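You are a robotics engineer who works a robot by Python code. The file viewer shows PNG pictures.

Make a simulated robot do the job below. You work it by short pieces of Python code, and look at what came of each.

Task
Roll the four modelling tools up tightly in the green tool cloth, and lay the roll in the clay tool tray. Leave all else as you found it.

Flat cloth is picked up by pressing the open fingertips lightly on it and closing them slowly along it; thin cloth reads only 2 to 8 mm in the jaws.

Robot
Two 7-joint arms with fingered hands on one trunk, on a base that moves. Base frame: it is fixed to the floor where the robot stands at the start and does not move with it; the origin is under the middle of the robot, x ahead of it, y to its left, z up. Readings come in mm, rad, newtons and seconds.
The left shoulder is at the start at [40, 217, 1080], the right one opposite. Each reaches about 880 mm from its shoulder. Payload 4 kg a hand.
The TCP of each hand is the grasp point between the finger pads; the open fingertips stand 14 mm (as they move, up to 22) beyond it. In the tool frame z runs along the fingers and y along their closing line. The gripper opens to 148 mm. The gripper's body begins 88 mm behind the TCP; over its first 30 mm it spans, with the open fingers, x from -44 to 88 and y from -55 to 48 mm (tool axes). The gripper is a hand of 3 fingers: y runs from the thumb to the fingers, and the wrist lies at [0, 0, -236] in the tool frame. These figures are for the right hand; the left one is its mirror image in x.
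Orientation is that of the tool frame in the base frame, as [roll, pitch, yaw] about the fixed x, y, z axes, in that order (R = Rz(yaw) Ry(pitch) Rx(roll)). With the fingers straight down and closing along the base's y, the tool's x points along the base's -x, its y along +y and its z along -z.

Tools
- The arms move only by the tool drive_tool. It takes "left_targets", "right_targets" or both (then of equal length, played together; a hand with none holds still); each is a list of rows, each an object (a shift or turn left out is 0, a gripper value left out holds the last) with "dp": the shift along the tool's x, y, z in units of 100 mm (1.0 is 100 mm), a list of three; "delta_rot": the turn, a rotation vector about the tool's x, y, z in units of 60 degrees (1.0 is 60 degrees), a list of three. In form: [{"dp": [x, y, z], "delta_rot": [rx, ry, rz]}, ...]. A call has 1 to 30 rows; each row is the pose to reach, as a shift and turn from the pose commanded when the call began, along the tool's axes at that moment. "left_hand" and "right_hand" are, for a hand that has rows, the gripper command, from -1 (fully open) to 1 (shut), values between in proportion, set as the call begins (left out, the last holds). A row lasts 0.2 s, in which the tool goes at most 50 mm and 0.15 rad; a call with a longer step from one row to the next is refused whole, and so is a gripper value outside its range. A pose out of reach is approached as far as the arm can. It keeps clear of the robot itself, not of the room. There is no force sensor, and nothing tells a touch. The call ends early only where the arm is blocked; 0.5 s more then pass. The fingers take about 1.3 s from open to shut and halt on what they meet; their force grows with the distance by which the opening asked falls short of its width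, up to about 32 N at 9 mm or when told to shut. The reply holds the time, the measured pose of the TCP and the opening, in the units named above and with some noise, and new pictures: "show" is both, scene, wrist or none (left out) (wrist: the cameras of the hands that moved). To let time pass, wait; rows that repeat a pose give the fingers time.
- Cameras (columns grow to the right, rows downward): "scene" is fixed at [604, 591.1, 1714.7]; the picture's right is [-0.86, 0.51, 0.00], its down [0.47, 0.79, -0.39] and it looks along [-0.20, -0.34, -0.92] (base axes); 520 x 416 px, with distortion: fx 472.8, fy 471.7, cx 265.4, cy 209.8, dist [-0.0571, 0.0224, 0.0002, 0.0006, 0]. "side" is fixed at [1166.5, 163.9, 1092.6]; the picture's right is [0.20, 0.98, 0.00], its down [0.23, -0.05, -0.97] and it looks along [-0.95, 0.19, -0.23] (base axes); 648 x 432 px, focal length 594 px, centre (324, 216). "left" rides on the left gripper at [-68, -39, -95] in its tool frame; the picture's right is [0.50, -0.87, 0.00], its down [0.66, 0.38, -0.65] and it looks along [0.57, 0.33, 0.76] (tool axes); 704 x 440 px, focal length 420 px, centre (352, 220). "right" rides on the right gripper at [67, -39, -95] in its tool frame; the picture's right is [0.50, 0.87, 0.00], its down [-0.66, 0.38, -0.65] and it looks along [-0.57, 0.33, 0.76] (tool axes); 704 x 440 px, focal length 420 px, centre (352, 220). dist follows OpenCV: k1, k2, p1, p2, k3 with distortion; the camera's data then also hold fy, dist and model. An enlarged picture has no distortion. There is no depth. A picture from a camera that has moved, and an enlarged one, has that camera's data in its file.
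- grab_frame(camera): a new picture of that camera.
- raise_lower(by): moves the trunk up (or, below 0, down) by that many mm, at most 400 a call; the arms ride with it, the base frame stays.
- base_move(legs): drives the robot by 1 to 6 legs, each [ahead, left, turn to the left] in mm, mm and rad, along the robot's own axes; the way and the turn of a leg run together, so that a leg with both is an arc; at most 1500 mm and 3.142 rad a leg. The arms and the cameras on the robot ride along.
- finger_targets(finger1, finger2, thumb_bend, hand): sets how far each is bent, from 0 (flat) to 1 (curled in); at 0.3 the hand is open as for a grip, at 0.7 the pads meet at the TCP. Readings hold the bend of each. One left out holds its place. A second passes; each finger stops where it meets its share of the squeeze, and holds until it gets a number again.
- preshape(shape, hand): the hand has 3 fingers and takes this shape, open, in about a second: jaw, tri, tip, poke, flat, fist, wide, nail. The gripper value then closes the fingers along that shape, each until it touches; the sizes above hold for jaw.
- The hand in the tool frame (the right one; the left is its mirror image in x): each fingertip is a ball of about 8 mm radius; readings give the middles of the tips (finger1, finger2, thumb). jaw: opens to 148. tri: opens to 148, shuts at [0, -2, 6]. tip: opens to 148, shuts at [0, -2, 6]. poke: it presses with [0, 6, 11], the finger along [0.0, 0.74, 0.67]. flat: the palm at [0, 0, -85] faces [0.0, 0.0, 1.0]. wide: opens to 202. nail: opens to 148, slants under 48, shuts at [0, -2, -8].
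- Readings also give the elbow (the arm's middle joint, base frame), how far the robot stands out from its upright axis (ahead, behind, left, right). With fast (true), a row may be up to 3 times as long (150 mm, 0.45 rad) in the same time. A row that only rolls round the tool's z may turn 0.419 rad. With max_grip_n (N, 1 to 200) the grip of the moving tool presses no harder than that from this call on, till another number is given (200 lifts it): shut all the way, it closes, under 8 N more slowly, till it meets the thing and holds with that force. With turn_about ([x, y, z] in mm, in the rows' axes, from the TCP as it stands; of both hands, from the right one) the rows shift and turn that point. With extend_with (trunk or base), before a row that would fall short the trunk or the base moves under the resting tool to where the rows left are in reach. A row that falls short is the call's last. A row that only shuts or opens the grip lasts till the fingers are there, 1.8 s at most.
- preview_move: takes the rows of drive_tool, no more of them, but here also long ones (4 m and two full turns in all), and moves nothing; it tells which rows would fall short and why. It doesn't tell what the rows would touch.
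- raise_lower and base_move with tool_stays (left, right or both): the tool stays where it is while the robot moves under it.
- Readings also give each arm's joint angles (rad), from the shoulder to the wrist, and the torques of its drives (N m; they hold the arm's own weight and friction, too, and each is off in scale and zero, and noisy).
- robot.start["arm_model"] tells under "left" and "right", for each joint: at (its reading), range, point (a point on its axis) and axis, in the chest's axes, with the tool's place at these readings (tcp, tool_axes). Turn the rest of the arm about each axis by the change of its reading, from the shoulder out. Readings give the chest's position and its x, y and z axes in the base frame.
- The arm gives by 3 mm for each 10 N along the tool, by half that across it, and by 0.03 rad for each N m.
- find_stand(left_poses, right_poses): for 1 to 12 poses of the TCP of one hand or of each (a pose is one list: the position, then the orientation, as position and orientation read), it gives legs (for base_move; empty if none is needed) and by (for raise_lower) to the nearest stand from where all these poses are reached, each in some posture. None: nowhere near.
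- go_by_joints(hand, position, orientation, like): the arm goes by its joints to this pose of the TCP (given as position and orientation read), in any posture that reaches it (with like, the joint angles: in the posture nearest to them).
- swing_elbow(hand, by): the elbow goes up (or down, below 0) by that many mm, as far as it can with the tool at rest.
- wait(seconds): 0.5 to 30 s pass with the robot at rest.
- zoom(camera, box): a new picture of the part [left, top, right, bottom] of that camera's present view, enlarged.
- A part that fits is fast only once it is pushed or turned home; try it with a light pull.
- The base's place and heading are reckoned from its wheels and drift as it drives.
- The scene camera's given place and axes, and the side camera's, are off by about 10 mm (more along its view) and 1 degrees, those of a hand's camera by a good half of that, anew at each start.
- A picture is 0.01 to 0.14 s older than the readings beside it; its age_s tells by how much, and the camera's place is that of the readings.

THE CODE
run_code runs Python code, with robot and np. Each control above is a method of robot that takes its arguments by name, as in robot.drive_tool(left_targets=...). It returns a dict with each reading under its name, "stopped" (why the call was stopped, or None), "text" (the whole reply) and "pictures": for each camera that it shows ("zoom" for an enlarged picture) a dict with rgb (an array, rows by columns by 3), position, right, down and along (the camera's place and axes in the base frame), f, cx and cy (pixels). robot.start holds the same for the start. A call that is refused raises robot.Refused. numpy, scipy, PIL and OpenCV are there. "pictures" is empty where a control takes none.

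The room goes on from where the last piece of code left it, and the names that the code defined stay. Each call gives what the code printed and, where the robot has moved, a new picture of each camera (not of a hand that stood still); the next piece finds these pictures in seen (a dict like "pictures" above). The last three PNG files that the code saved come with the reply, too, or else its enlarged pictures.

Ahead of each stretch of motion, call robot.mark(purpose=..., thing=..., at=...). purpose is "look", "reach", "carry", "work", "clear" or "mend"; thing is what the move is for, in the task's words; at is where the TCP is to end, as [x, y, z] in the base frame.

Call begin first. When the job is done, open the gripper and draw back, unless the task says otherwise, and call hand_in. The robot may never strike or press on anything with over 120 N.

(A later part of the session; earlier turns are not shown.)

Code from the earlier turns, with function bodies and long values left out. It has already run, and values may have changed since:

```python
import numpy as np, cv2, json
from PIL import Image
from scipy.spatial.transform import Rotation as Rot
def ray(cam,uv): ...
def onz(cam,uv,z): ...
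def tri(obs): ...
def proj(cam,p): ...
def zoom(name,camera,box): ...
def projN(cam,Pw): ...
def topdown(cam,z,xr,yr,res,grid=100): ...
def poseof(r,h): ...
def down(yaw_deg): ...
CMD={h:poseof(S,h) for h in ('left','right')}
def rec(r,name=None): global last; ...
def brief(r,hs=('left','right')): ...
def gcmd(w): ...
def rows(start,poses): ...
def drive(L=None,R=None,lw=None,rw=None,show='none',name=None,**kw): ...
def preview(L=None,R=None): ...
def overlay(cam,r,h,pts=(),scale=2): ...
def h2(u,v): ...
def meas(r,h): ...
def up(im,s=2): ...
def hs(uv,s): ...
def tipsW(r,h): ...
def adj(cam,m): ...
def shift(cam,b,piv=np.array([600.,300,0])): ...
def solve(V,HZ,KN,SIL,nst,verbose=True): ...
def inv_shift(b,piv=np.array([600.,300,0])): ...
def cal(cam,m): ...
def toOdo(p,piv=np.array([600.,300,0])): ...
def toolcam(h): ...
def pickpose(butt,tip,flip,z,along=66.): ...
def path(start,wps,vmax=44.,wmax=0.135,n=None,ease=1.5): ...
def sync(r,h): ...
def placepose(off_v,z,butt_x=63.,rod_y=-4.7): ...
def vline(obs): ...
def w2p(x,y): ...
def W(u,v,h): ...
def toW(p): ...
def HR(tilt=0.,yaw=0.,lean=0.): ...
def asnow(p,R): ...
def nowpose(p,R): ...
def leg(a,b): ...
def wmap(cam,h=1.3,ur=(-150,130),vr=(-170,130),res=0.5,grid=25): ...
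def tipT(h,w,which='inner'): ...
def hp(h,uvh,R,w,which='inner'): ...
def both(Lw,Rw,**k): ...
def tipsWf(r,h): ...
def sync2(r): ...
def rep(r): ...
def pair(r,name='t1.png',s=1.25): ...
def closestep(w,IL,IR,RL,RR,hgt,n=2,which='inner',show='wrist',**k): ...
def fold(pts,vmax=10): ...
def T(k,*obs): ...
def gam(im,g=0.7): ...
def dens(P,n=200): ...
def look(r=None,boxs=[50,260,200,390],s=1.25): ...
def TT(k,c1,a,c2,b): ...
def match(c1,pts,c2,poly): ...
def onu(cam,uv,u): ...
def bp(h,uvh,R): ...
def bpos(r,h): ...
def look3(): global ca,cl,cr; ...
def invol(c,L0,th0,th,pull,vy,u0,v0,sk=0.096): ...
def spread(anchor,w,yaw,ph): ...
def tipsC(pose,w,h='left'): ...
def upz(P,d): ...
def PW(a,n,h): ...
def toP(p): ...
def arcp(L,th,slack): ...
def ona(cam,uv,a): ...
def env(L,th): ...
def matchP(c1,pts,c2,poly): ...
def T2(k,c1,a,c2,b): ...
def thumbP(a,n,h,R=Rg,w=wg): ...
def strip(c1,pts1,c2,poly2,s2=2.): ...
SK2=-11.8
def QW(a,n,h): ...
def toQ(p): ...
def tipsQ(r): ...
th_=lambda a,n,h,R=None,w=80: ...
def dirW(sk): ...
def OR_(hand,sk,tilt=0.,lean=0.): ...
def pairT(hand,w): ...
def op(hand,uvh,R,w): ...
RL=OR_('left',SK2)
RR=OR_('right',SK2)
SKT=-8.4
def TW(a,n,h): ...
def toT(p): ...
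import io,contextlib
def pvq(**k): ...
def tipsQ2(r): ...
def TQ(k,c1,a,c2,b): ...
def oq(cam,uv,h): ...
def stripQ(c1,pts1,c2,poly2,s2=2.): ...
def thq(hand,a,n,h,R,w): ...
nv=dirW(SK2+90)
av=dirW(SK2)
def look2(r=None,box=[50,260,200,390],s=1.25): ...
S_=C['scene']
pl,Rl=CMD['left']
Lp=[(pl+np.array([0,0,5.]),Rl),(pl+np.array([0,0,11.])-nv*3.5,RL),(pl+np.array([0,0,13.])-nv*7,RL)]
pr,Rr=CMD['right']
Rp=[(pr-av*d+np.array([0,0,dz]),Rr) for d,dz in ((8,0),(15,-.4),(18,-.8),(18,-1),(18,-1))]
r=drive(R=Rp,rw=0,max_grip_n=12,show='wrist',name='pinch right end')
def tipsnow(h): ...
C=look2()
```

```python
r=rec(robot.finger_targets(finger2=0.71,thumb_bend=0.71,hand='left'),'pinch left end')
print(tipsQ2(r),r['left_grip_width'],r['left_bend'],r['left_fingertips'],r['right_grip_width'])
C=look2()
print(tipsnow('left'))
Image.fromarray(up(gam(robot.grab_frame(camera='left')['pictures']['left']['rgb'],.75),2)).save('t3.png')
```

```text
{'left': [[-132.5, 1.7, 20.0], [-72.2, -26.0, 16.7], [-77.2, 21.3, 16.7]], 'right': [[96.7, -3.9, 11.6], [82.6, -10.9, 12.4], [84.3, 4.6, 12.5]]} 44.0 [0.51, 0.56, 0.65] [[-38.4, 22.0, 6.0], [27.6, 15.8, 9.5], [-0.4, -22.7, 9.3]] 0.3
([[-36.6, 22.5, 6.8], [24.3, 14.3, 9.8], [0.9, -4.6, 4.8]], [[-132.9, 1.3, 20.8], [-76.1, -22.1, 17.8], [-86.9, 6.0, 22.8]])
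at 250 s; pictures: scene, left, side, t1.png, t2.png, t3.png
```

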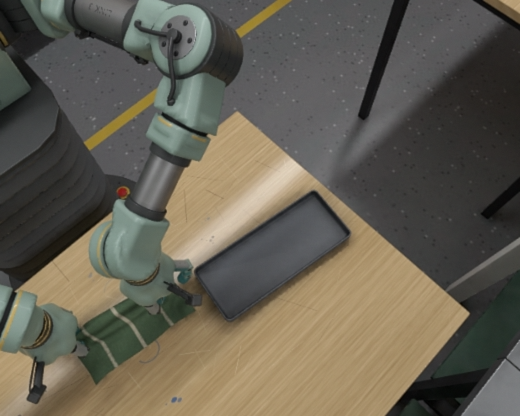

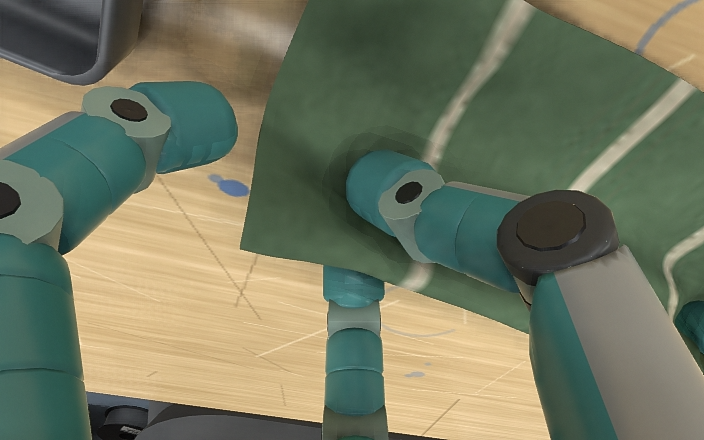

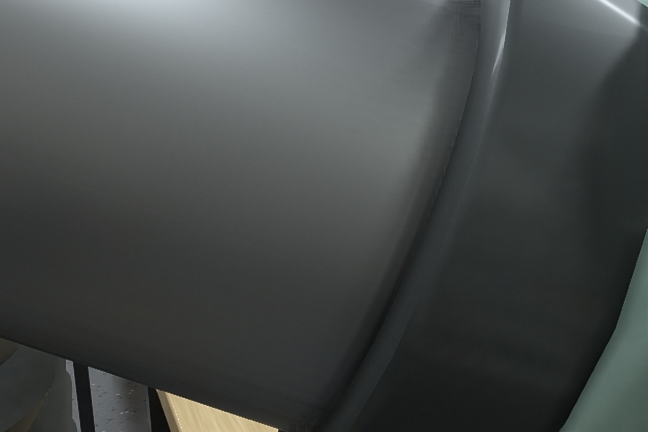

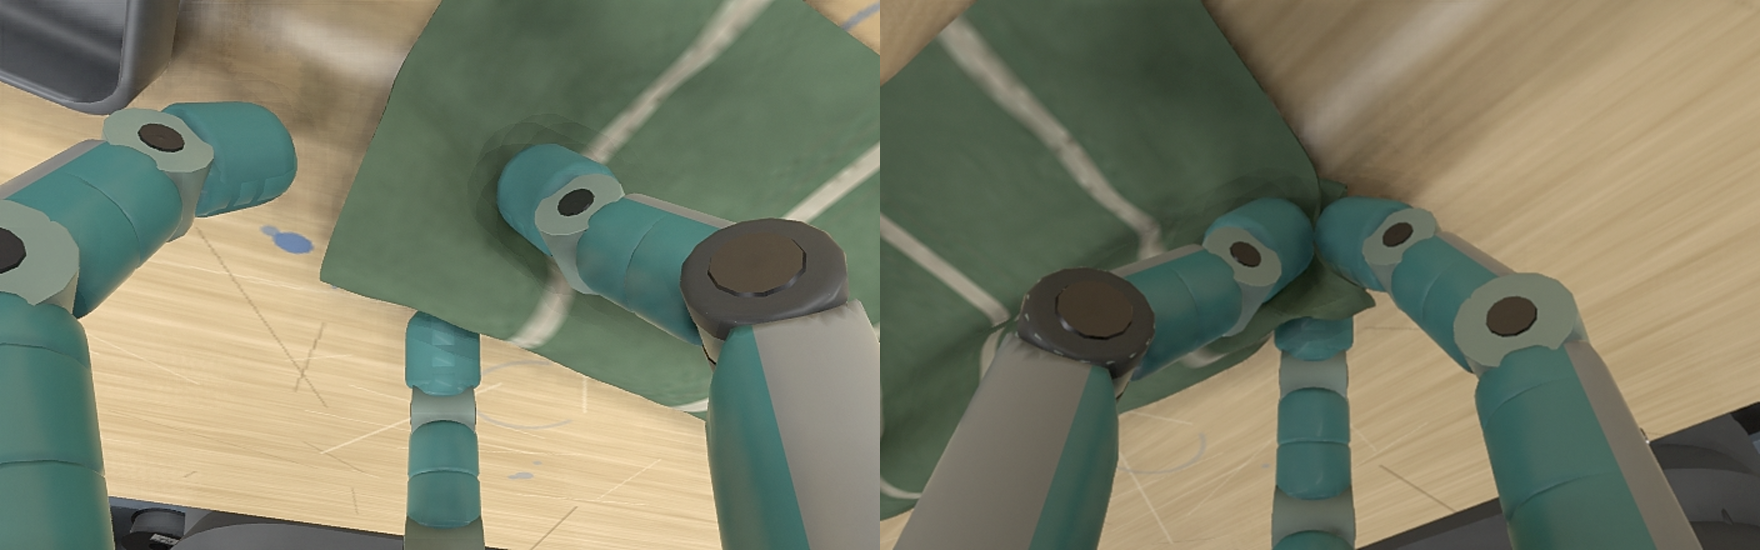

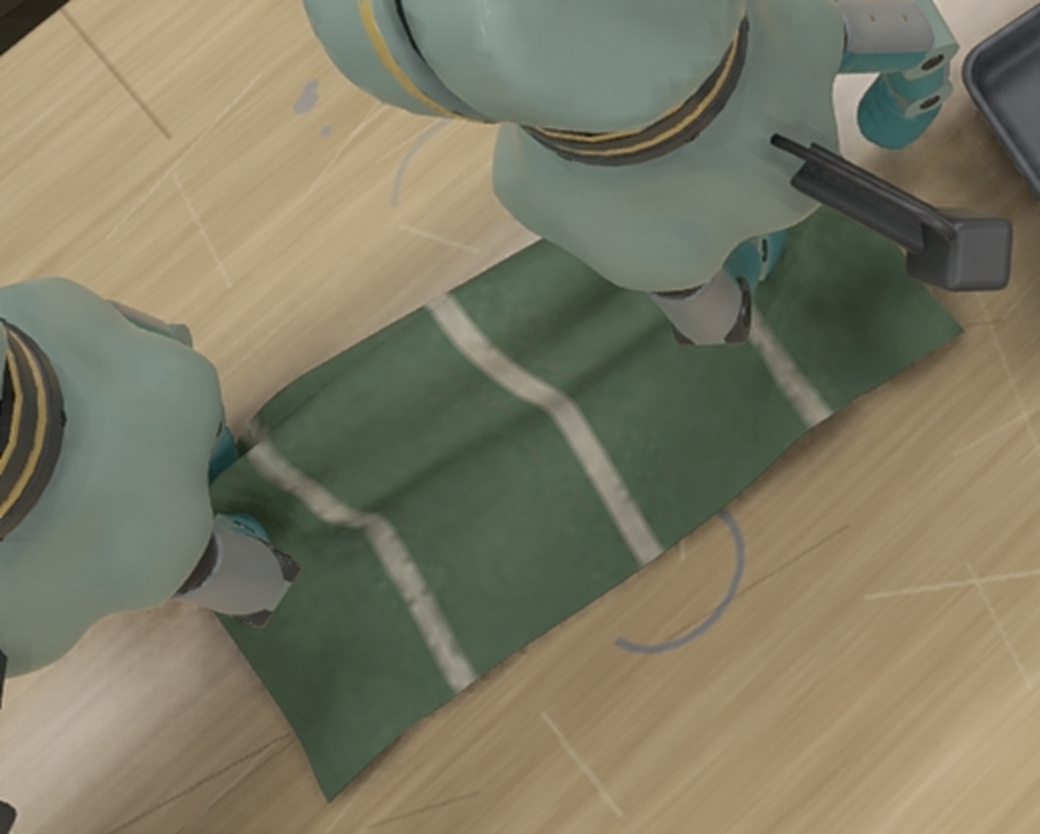

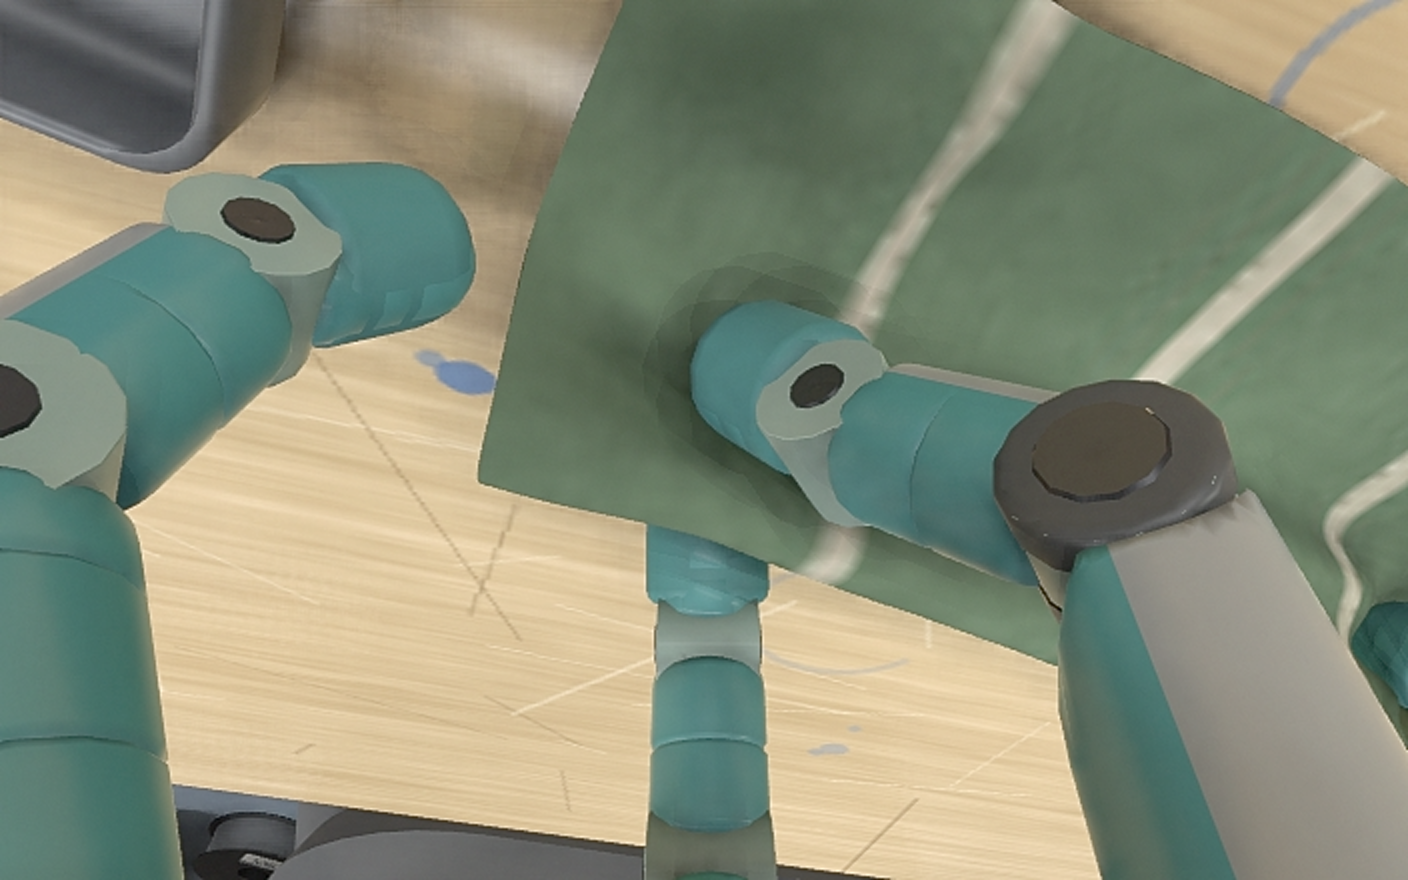

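```python
print(tipsnow('left'))
C=look2()
print(tipsnow('left'))
z=robot.zoom(camera='right',box=[0,150,300,440])['pictures']['zoom']; Image.fromarray(up(gam(z['rgb'],.6),2)).save('t3.png')
```

```text
([[-36.6, 22.5, 6.8], [24.3, 14.3, 9.8], [0.9, -4.6, 5.8]], [[-132.9, 1.3, 20.8], [-76.1, -22.1, 17.8], [-86.9, 6.0, 21.8]])
([[-36.6, 22.5, 6.8], [24.3, 14.3, 9.8], [0.9, -4.6, 5.8]], [[-132.9, 1.3, 20.8], [-76.1, -22.1, 17.8], [-86.9, 6.0, 21.8]])
at 254 s; pictures: scene, side, t1.png, t2.png, t3.png
```

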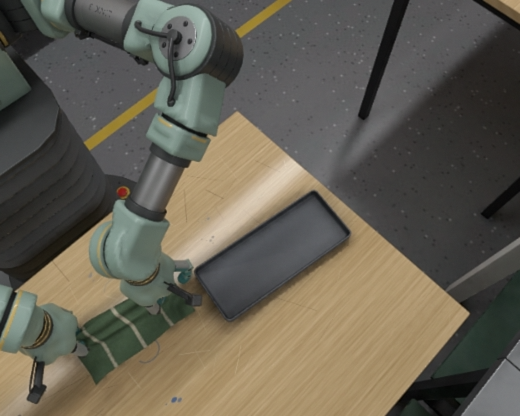

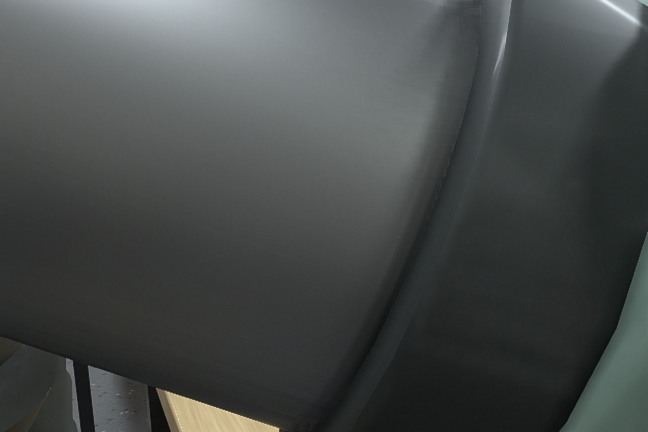

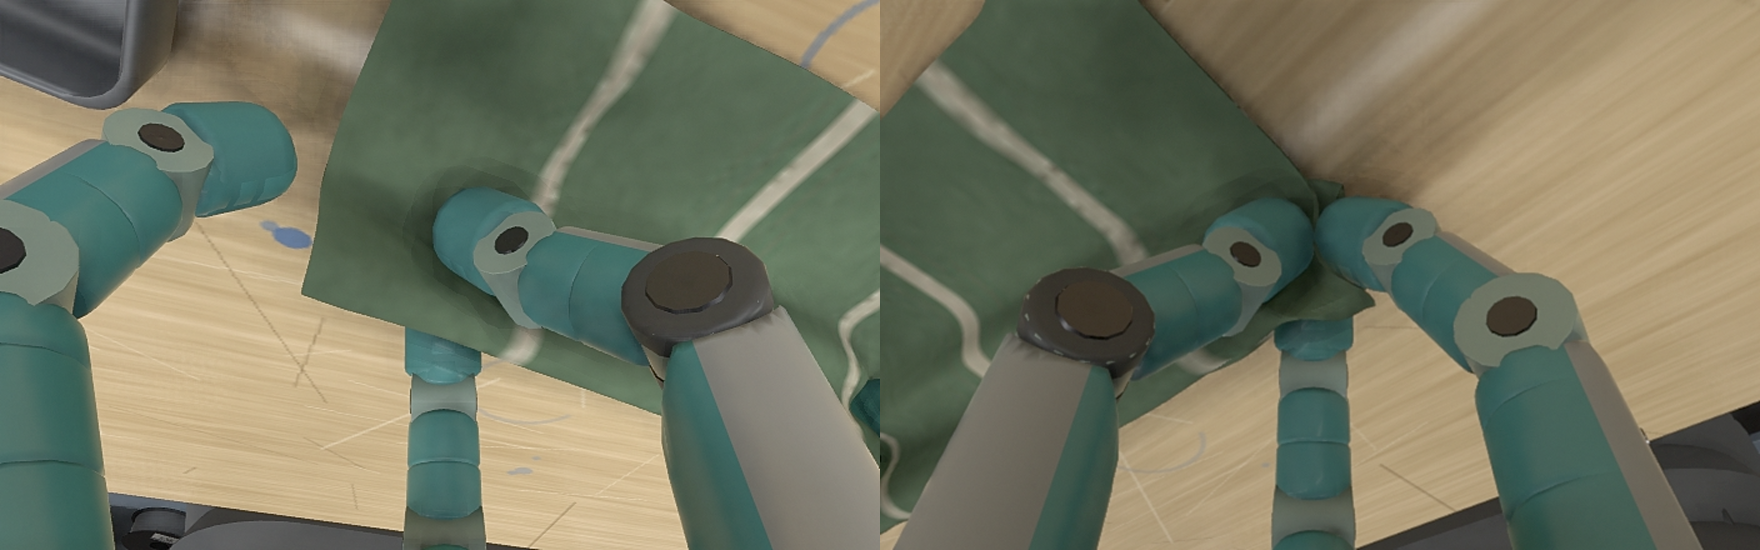

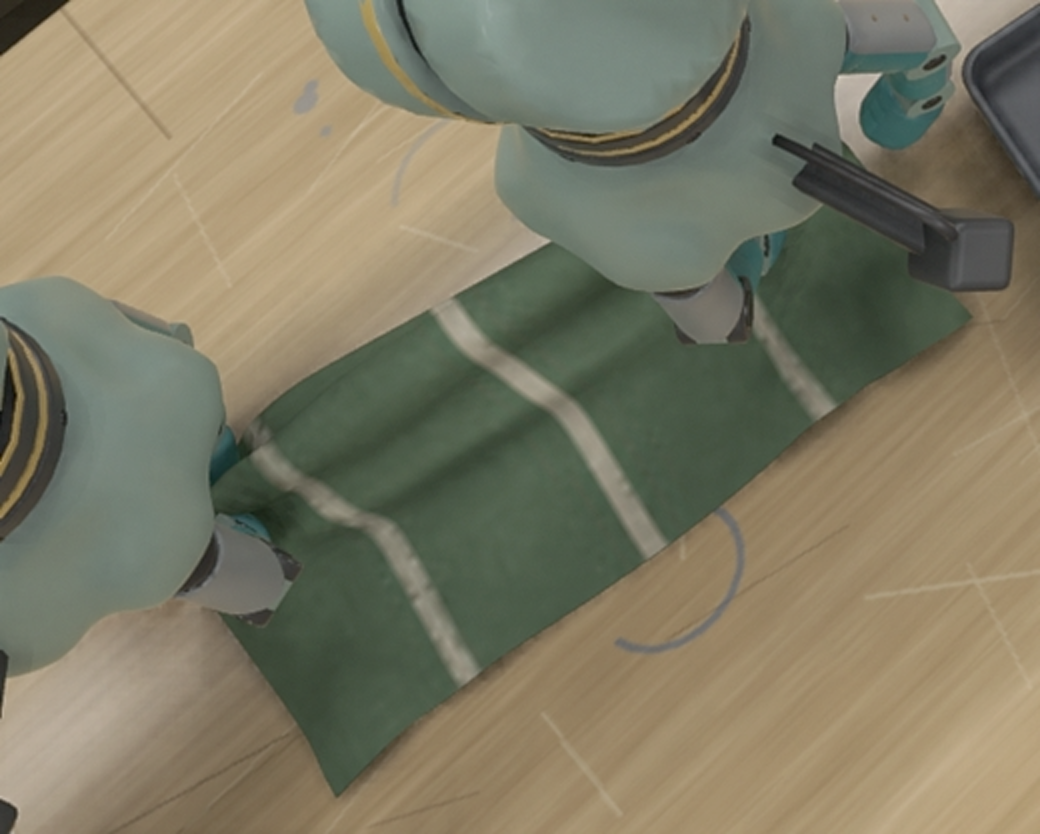

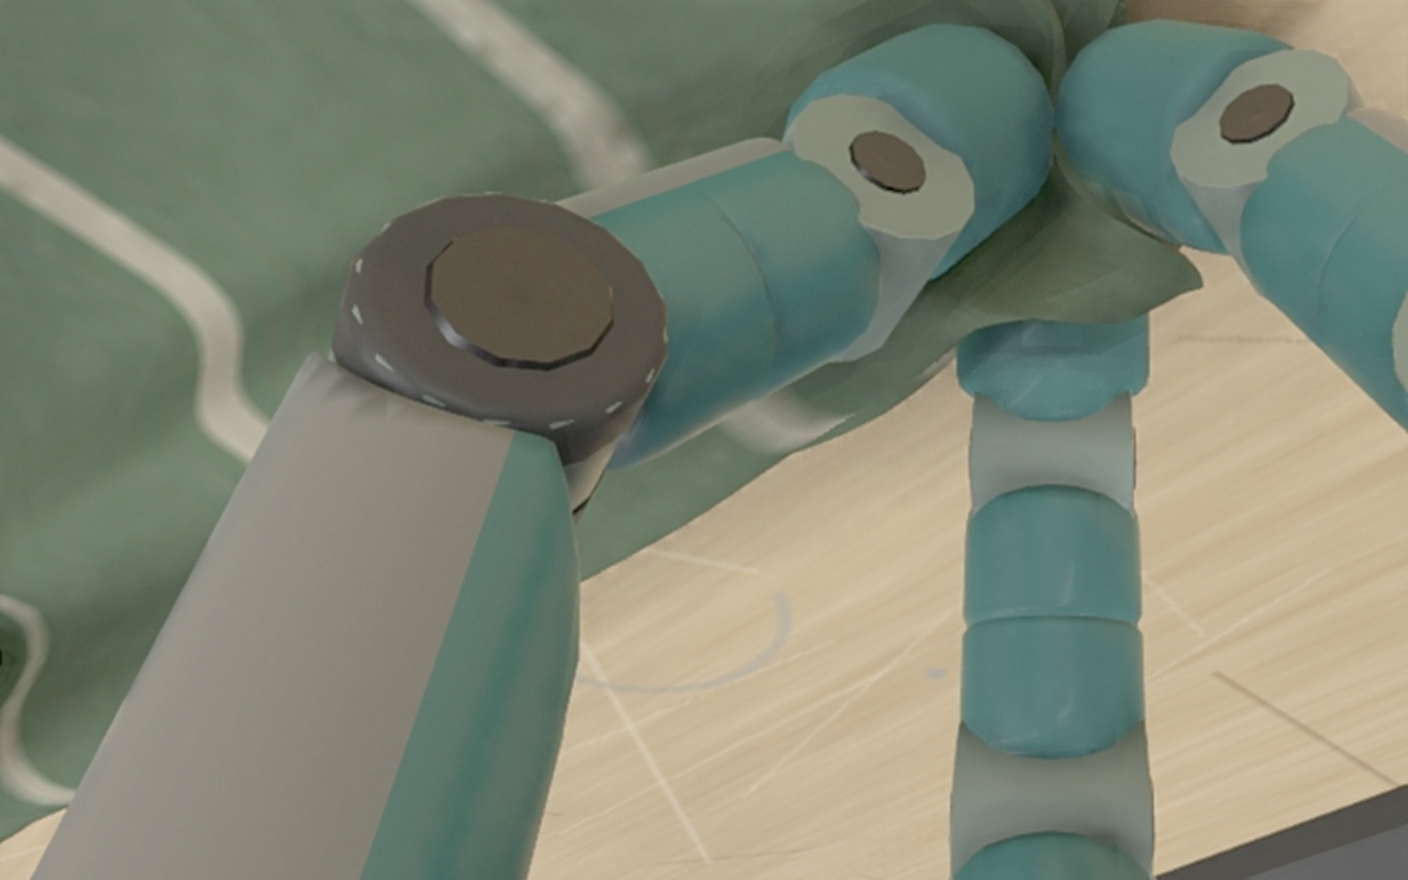

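```python
pl,Rl=CMD['left']
Lp=[(pl+np.array([0,0,dz])+av*d,Rl) for dz,d in ((3,1),(6,2),(6,2),(6,2))]
r=drive(L=Lp,show='wrist',name='raise left for pinch')
print(tipsQ2(r),r['left_grip_width'],r['left_bend'],r['left_fingertips'],r['right_grip_width'])
C=look2()
print(tipsnow('left'))
Image.fromarray(up(gam(robot.grab_frame(camera='left')['pictures']['left']['rgb'],.75),2)).save('t3.png')
```

```text
{'left': [[-132.9, 0.0, 26.2], [-76.6, -22.3, 23.3], [-85.3, 5.7, 27.2]], 'right': [[96.5, -4.1, 11.5], [82.4, -11.2, 12.3], [84.1, 4.4, 12.3]]} 32.9 [0.51, 0.59, 0.7] [[-38.4, 22.0, 6.0], [21.5, 13.1, 9.1], [-0.1, -6.8, 5.1]] 0.3
([[-36.6, 22.5, 6.8], [23.0, 14.0, 9.8], [1.3, -5.9, 5.8]], [[-130.9, 1.3, 26.8], [-75.1, -21.1, 23.8], [-83.9, 7.0, 27.8]])
at 258 s; pictures: scene, left, side, t1.png, t2.png, t3.png
```

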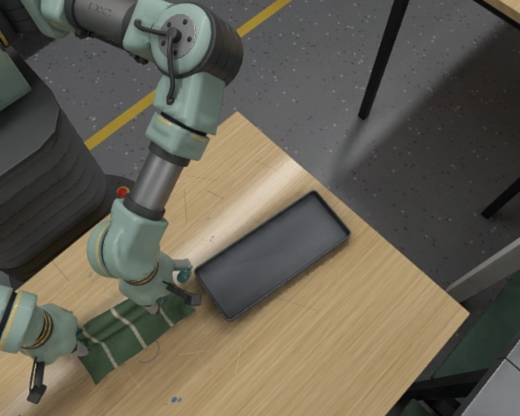

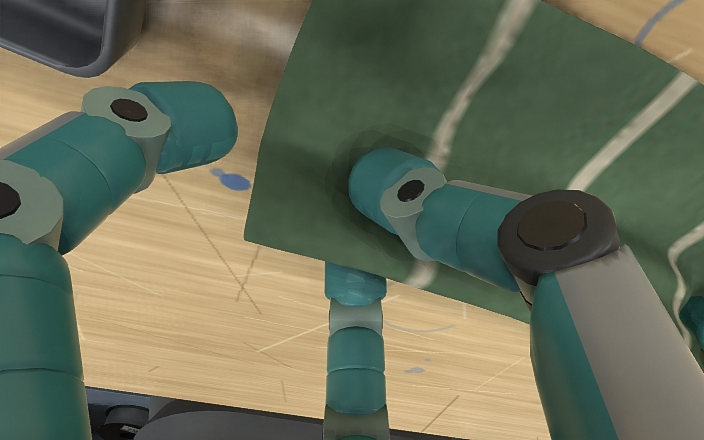

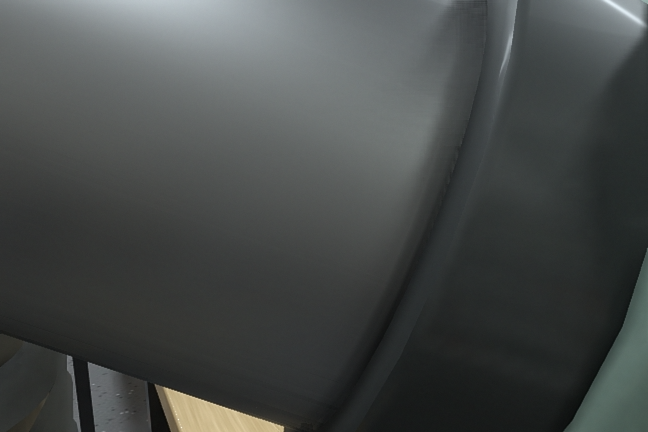

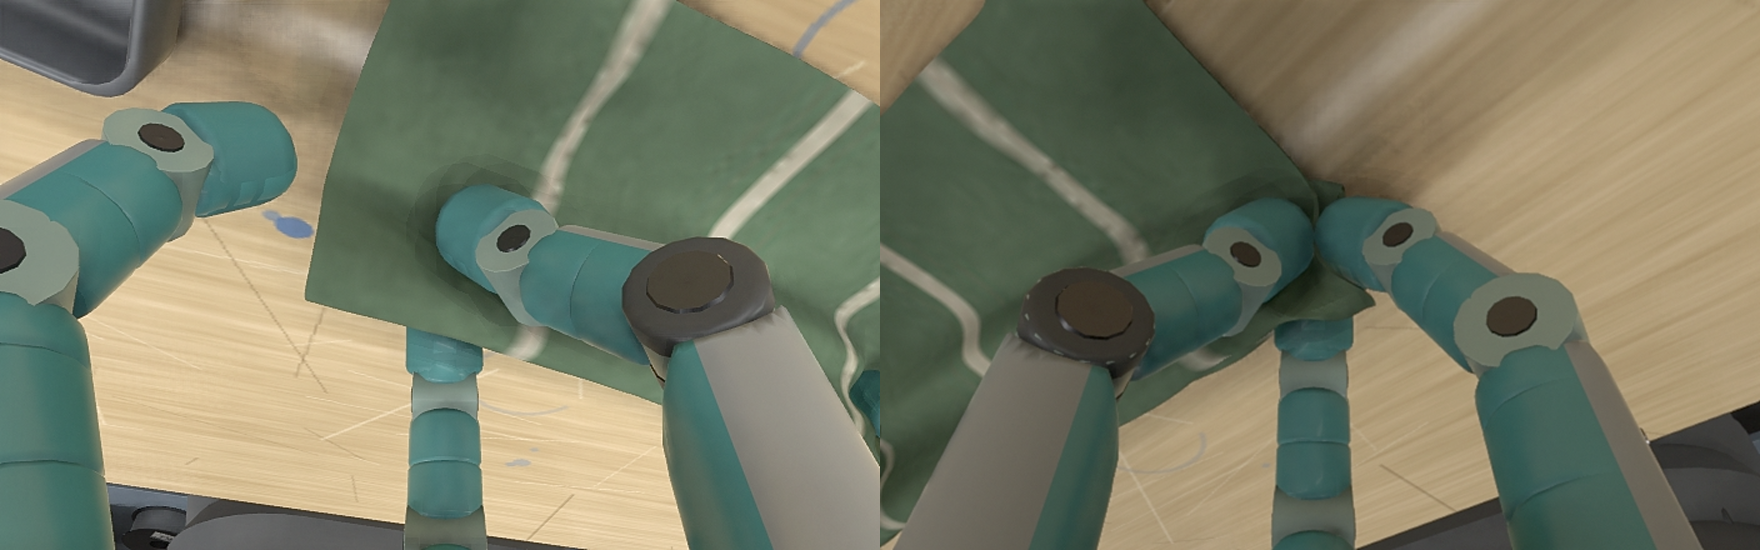

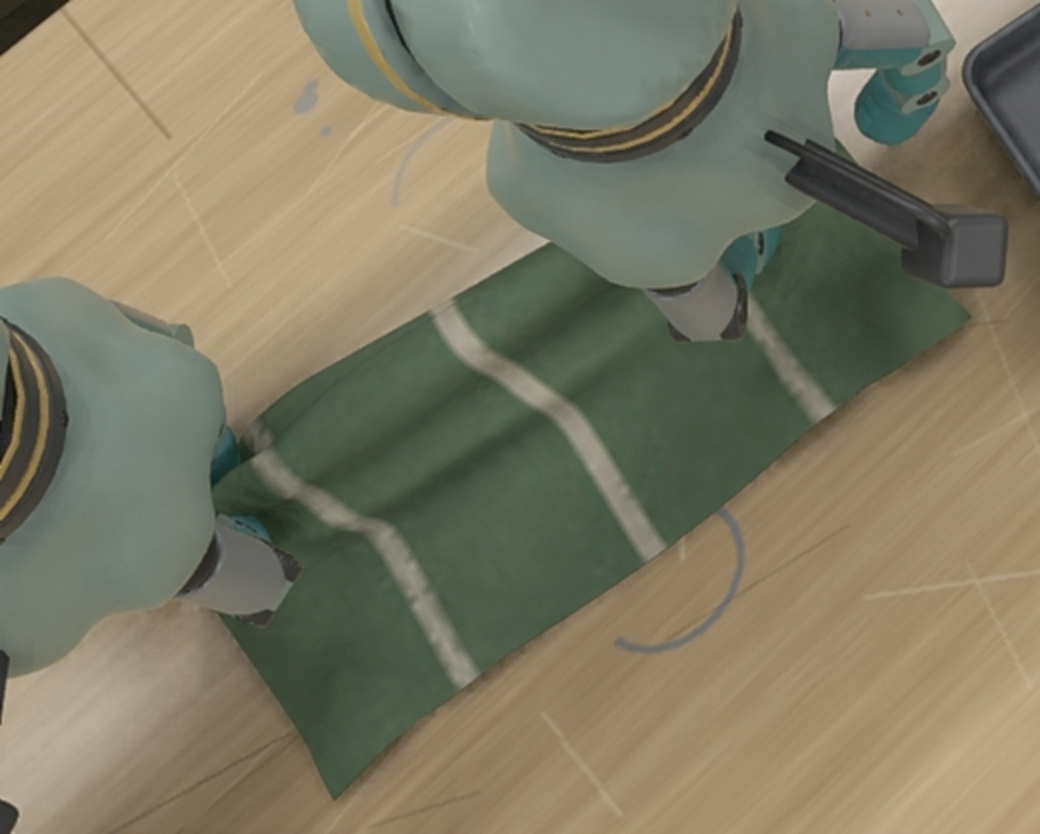

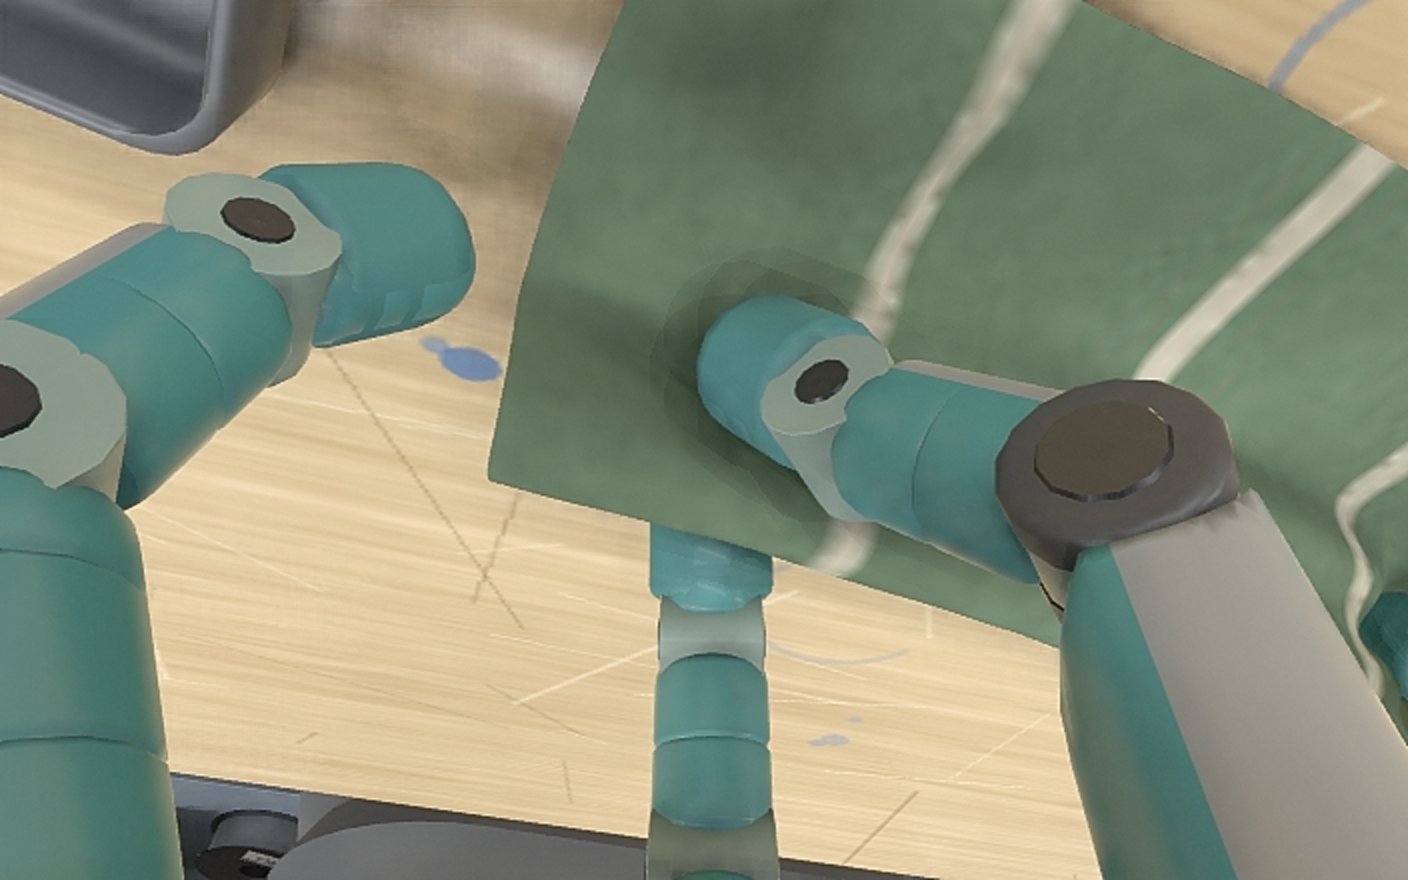

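```python
pl,Rl=CMD['left']; pr,Rr=CMD['right']
dzs=(3,9,15,20,22)
robot.mark(purpose='carry',thing='roll of tools in the green tool cloth',at=[float(x) for x in W(*TW(-80,0,25))])
r=drive(L=[(pl+np.array([0,0,dz*.85]),Rl) for dz in dzs],R=[(pr+np.array([0,0,dz]),Rr) for dz in dzs],show='wrist',name='test lift 3')
print(tipsQ2(r),r['left_grip_width'],r['left_bend'],r['left_fingertips'],r['right_grip_width'])
C=look2()
print(tipsnow('left'))
z=robot.zoom(camera='side',box=[300,290,510,432])['pictures']['zoom']; Image.fromarray(up(gam(z['rgb'],.8),1)).save('t3.png')
```

```text
{'left': [[-133.2, 1.0, 46.4], [-75.8, -20.0, 43.7], [-85.6, 6.7, 47.4]], 'right': [[95.1, -4.2, 33.2], [81.0, -11.2, 33.9], [82.7, 4.4, 34.0]]} 33.1 [0.51, 0.6, 0.7] [[-38.4, 22.0, 6.0], [21.8, 11.4, 8.9], [-0.1, -6.8, 5.1]] 0.3
([[-36.6, 22.5, 6.5], [22.9, 11.7, 9.5], [0.8, -6.8, 6.5]], [[-130.9, 1.3, 45.8], [-74.1, -19.1, 42.8], [-83.9, 8.0, 45.8]])
at 261 s; pictures: scene, right, left, side, t1.png, t2.png, t3.png
```

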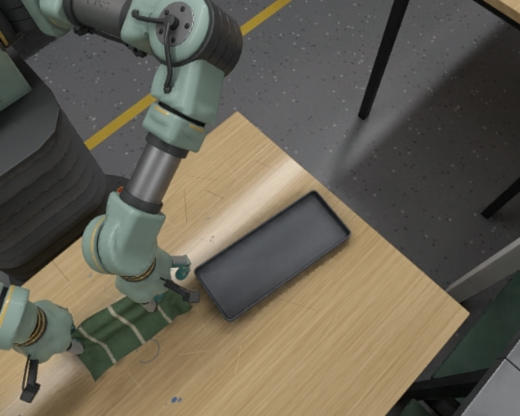

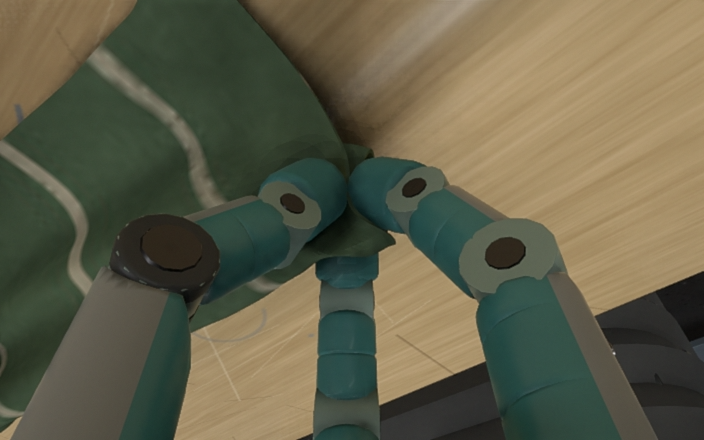

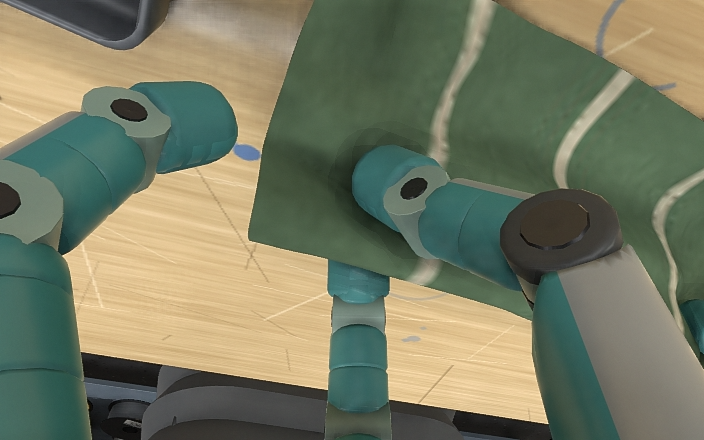

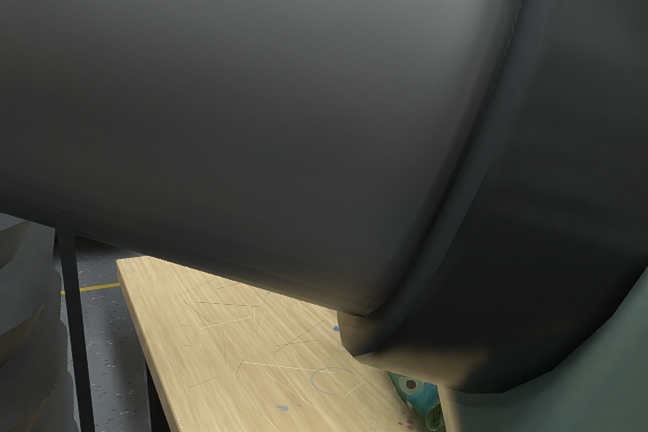

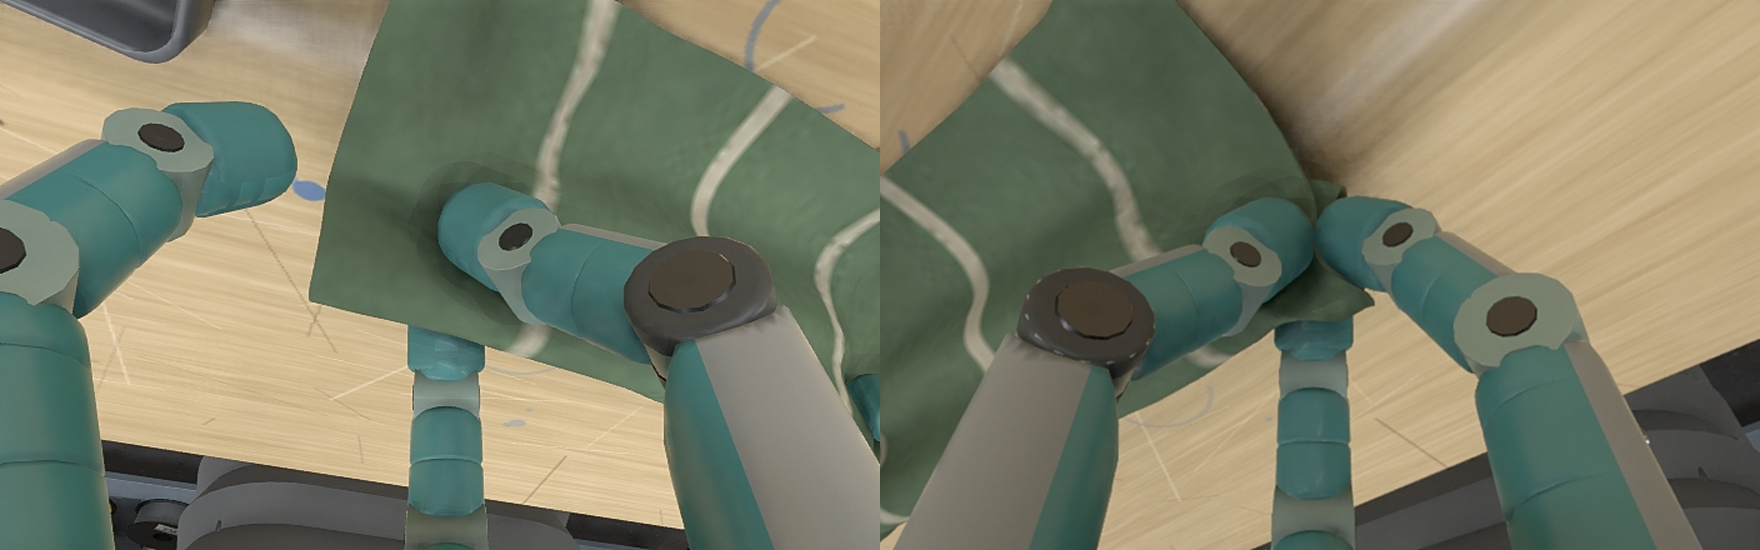

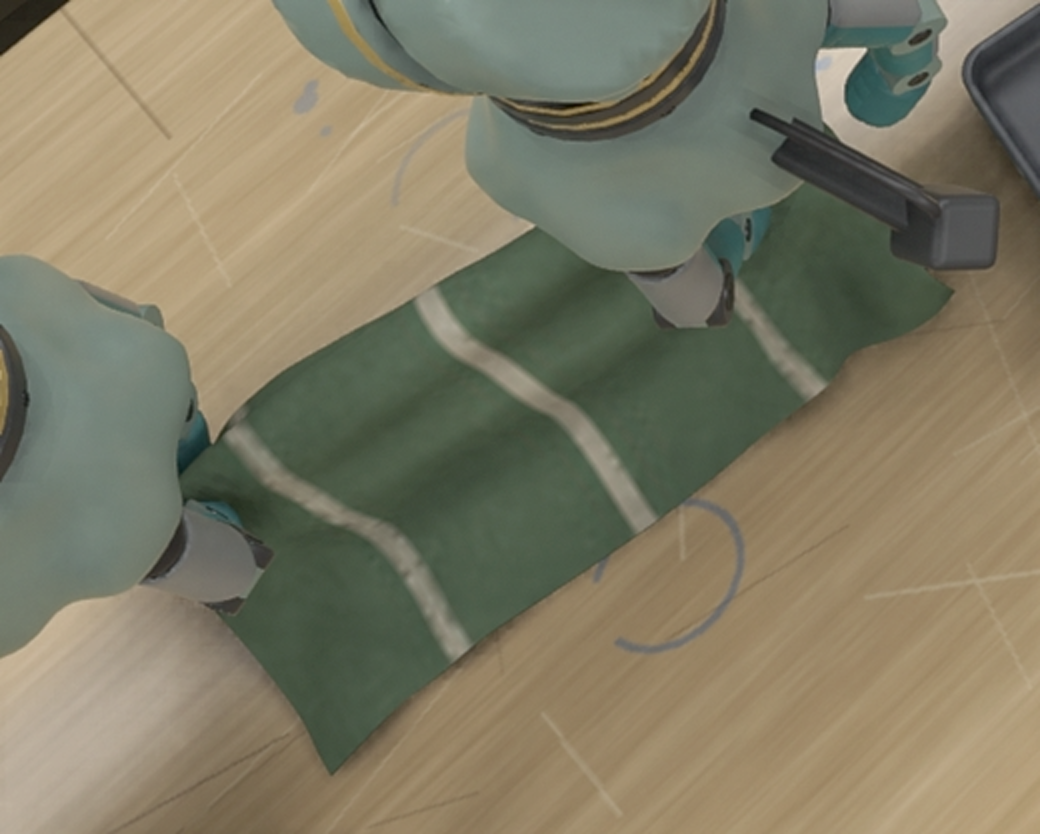

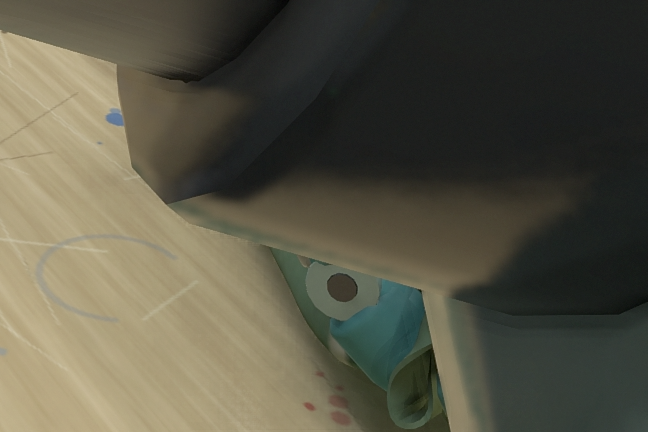

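```python
S_=C['scene']
midSc=[(425,292),(440,325),(470,350),(520,382),(560,407),(595,455),(645,525)]
print('mid: right cam+scene'); stripQ(C['right'],[(3,145),(45,178),(72,208),(82,240),(75,270),(86,298)],S_,midSc)
print('mid: left cam+scene'); stripQ(C['left'],[(624,74),(595,108),(570,142),(560,165),(562,186)],S_,midSc)
rSc=[(243,410),(233,432),(255,460),(300,492),(350,518),(392,542),(425,595),(460,652)]
print('right stripe: right cam+scene'); stripQ(C['right'],[(97,55),(135,92),(175,125),(193,155),(202,185),(215,205),(262,285),(275,283)],S_,rSc)
print('right stripe: left cam+scene'); stripQ(C['left'],[(700,175),(672,192),(660,215),(668,250),(672,300),(680,330)],S_,rSc)
Image.fromarray(up(gam(robot.zoom(camera='side',box=[370,350,478,422])['pictures']['zoom']['rgb'],.7),1.5)).save('t3.png')
```

```text
mid: right cam+scene
[[-17.7, 63.2, 1.8, 0.4], [-15.8, 47.2, 3.6, 0.0], [-14.5, 34.1, 8.2, 0.1], [-14.1, 24.6, 17.7, 0.0], [-12.3, 21.3, 31.1, 0.0], [-8.7, 14.4, 40.4, 0.1]]
mid: left cam+scene
[[-17.5, 62.6, -0.4, 0.3], [-15.6, 49.2, -0.5, 0.1], [-14.0, 35.2, 1.5, 0.1], [-13.4, 27.5, 6.5, 0.0], [-13.9, 24.1, 16.4, 0.0]]
right stripe: right cam+scene
[[40.7, 67.3, 5.7, 0.2], [41.8, 53.7, 6.4, 0.0], [43.4, 38.8, 5.3, 0.1], [44.4, 29.0, 11.5, 0.0], [47.3, 23.1, 23.6, 0.1], [50.3, 18.0, 30.3, 0.1], [57.7, -1.6, 51.6, 0.0], [59.0, -5.5, 48.5, 0.0]]
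right stripe: left cam+scene
[[42.8, 50.8, 2.3, 0.1], [44.4, 39.4, -0.5, 0.1], [44.2, 30.5, 5.5, 0.0], [47.1, 23.8, 19.2, 0.1], [54.1, 11.7, 34.0, 0.0], [55.3, 7.4, 45.3, 0.0]]
at 264 s; pictures: t3.png
```

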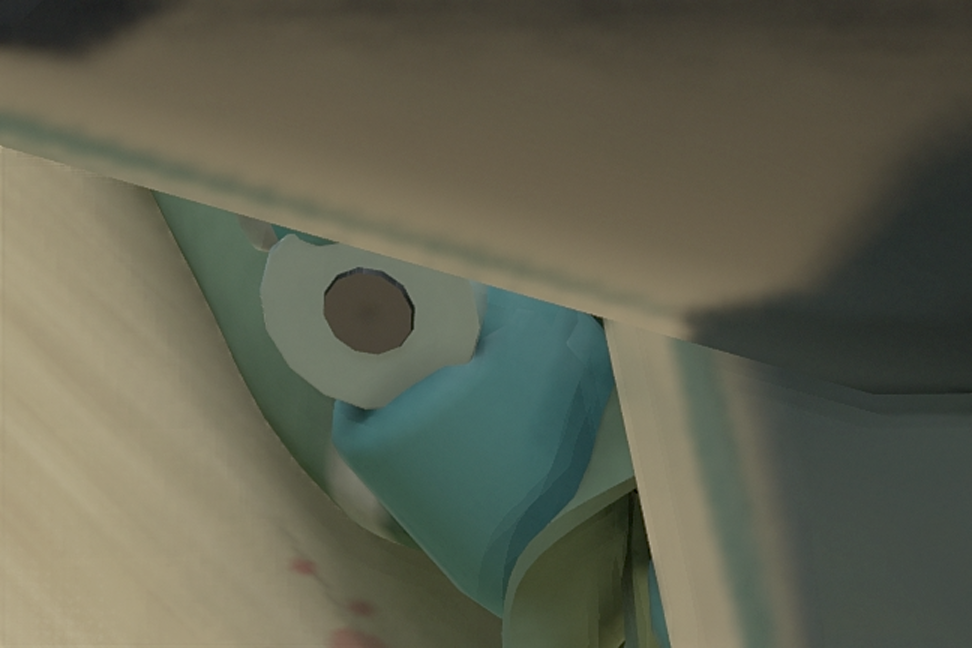

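```python
zt=robot.zoom(camera='scene',box=[185,180,365,324])['pictures']['zoom']; ct=cal(zt,'scene')
im=gam(zt['rgb'],.8).copy()
def drawT(im,cam,pts,col=(255,255,0),s=1):
    P3=np.array([W(*TW(*q)) for q in pts]); u,v=projN(cam,P3[None]); 
    cv2.polylines(im,[np.round(np.c_[u[0]*s+(s-1)/2,v[0]*s+(s-1)/2]).astype(np.int32)],True,col,1,cv2.LINE_AA)
im=np.ascontiguousarray(up(im,2)); box=[(-142.5,-58,22),(142.5,-58,22),(142.5,58,22),(-142.5,58,22)]
drawT(im,ct,box,s=2); Image.fromarray(im).save('t2.png')
im=np.ascontiguousarray(up(gam(C['left']['rgb'],.8),2)); drawT(im,C['left'],[(100,-58,22),(142.5,-58,22),(142.5,-20,22),(100,-20,22)],s=2); Image.fromarray(im).save('t1.png')
PT={'left':np.array([11,2.4,7.2]),'right':np.array([-3.8,-2.2,7.])}
HOLD={h:(toQ(toW(CMD[h][0]+CMD[h][1].apply(PT[h]))),CMD[h][1]) for h in ('left','right')}
print({h:HOLD[h][0].round(1) for h in HOLD}, toT(QW(-16,-4,0)).round(1))
def carry(a,n,hr,f,dh=12.,tilt=0.,lean=0.):
    """roll point Q(-16,-4) at tray (a,n); right pinch at height hr; f: share of the turn to the tray's heading"""
    sk=SK2+(SKT-SK2)*f; c=np.array(TW(a,n,0)[:2]); A_=np.array([np.cos(np.radians(sk)),np.sin(np.radians(sk))]); N_=np.array([-A_[1],A_[0]]); out=[]
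    for h in ('left','right'):
        q,R0=HOLD[h]; xy=c+(q[0]+16)*A_+(q[1]+4)*N_
        R=Rot.from_rotvec(dirW(sk+90)*np.radians(lean if h=='right' else 0))*Rot.from_rotvec(dirW(sk)*np.radians(tilt))*Rot.from_rotvec([0,0,np.radians(sk-SK2)])*R0
        out.append((W(xy[0],xy[1],hr+(dh if h=='left' else 0))-R.apply(PT[h]),R))
    return out
K1=[carry(268,-86,60,.1,11,0,1),carry(180,-102,72,.5,10,2,6),carry(70,-106,72,.9,10,4,12),carry(0,-100,70,1,10,5,15)]
K2=[carry(0,-62,55,1,10,6,16),carry(0,-34,49,1,10,6,16),carry(0,-14,30,1,9,6,16),carry(0,2,19.5,1,8,6,16)]
mv=both([k[0] for k in K1+K2],[k[1] for k in K1+K2],vmax=30.)
print(len(mv['L']),pvq(**mv))
```

```text
{'left': array([-79.7,  -5. ,  45.1]), 'right': array([83.6, -4.2, 33.2])} [284.9 -70.4   0. ]
16 every row is in reach
at 264 s; pictures: scene, side, t2.png, t1.png
```

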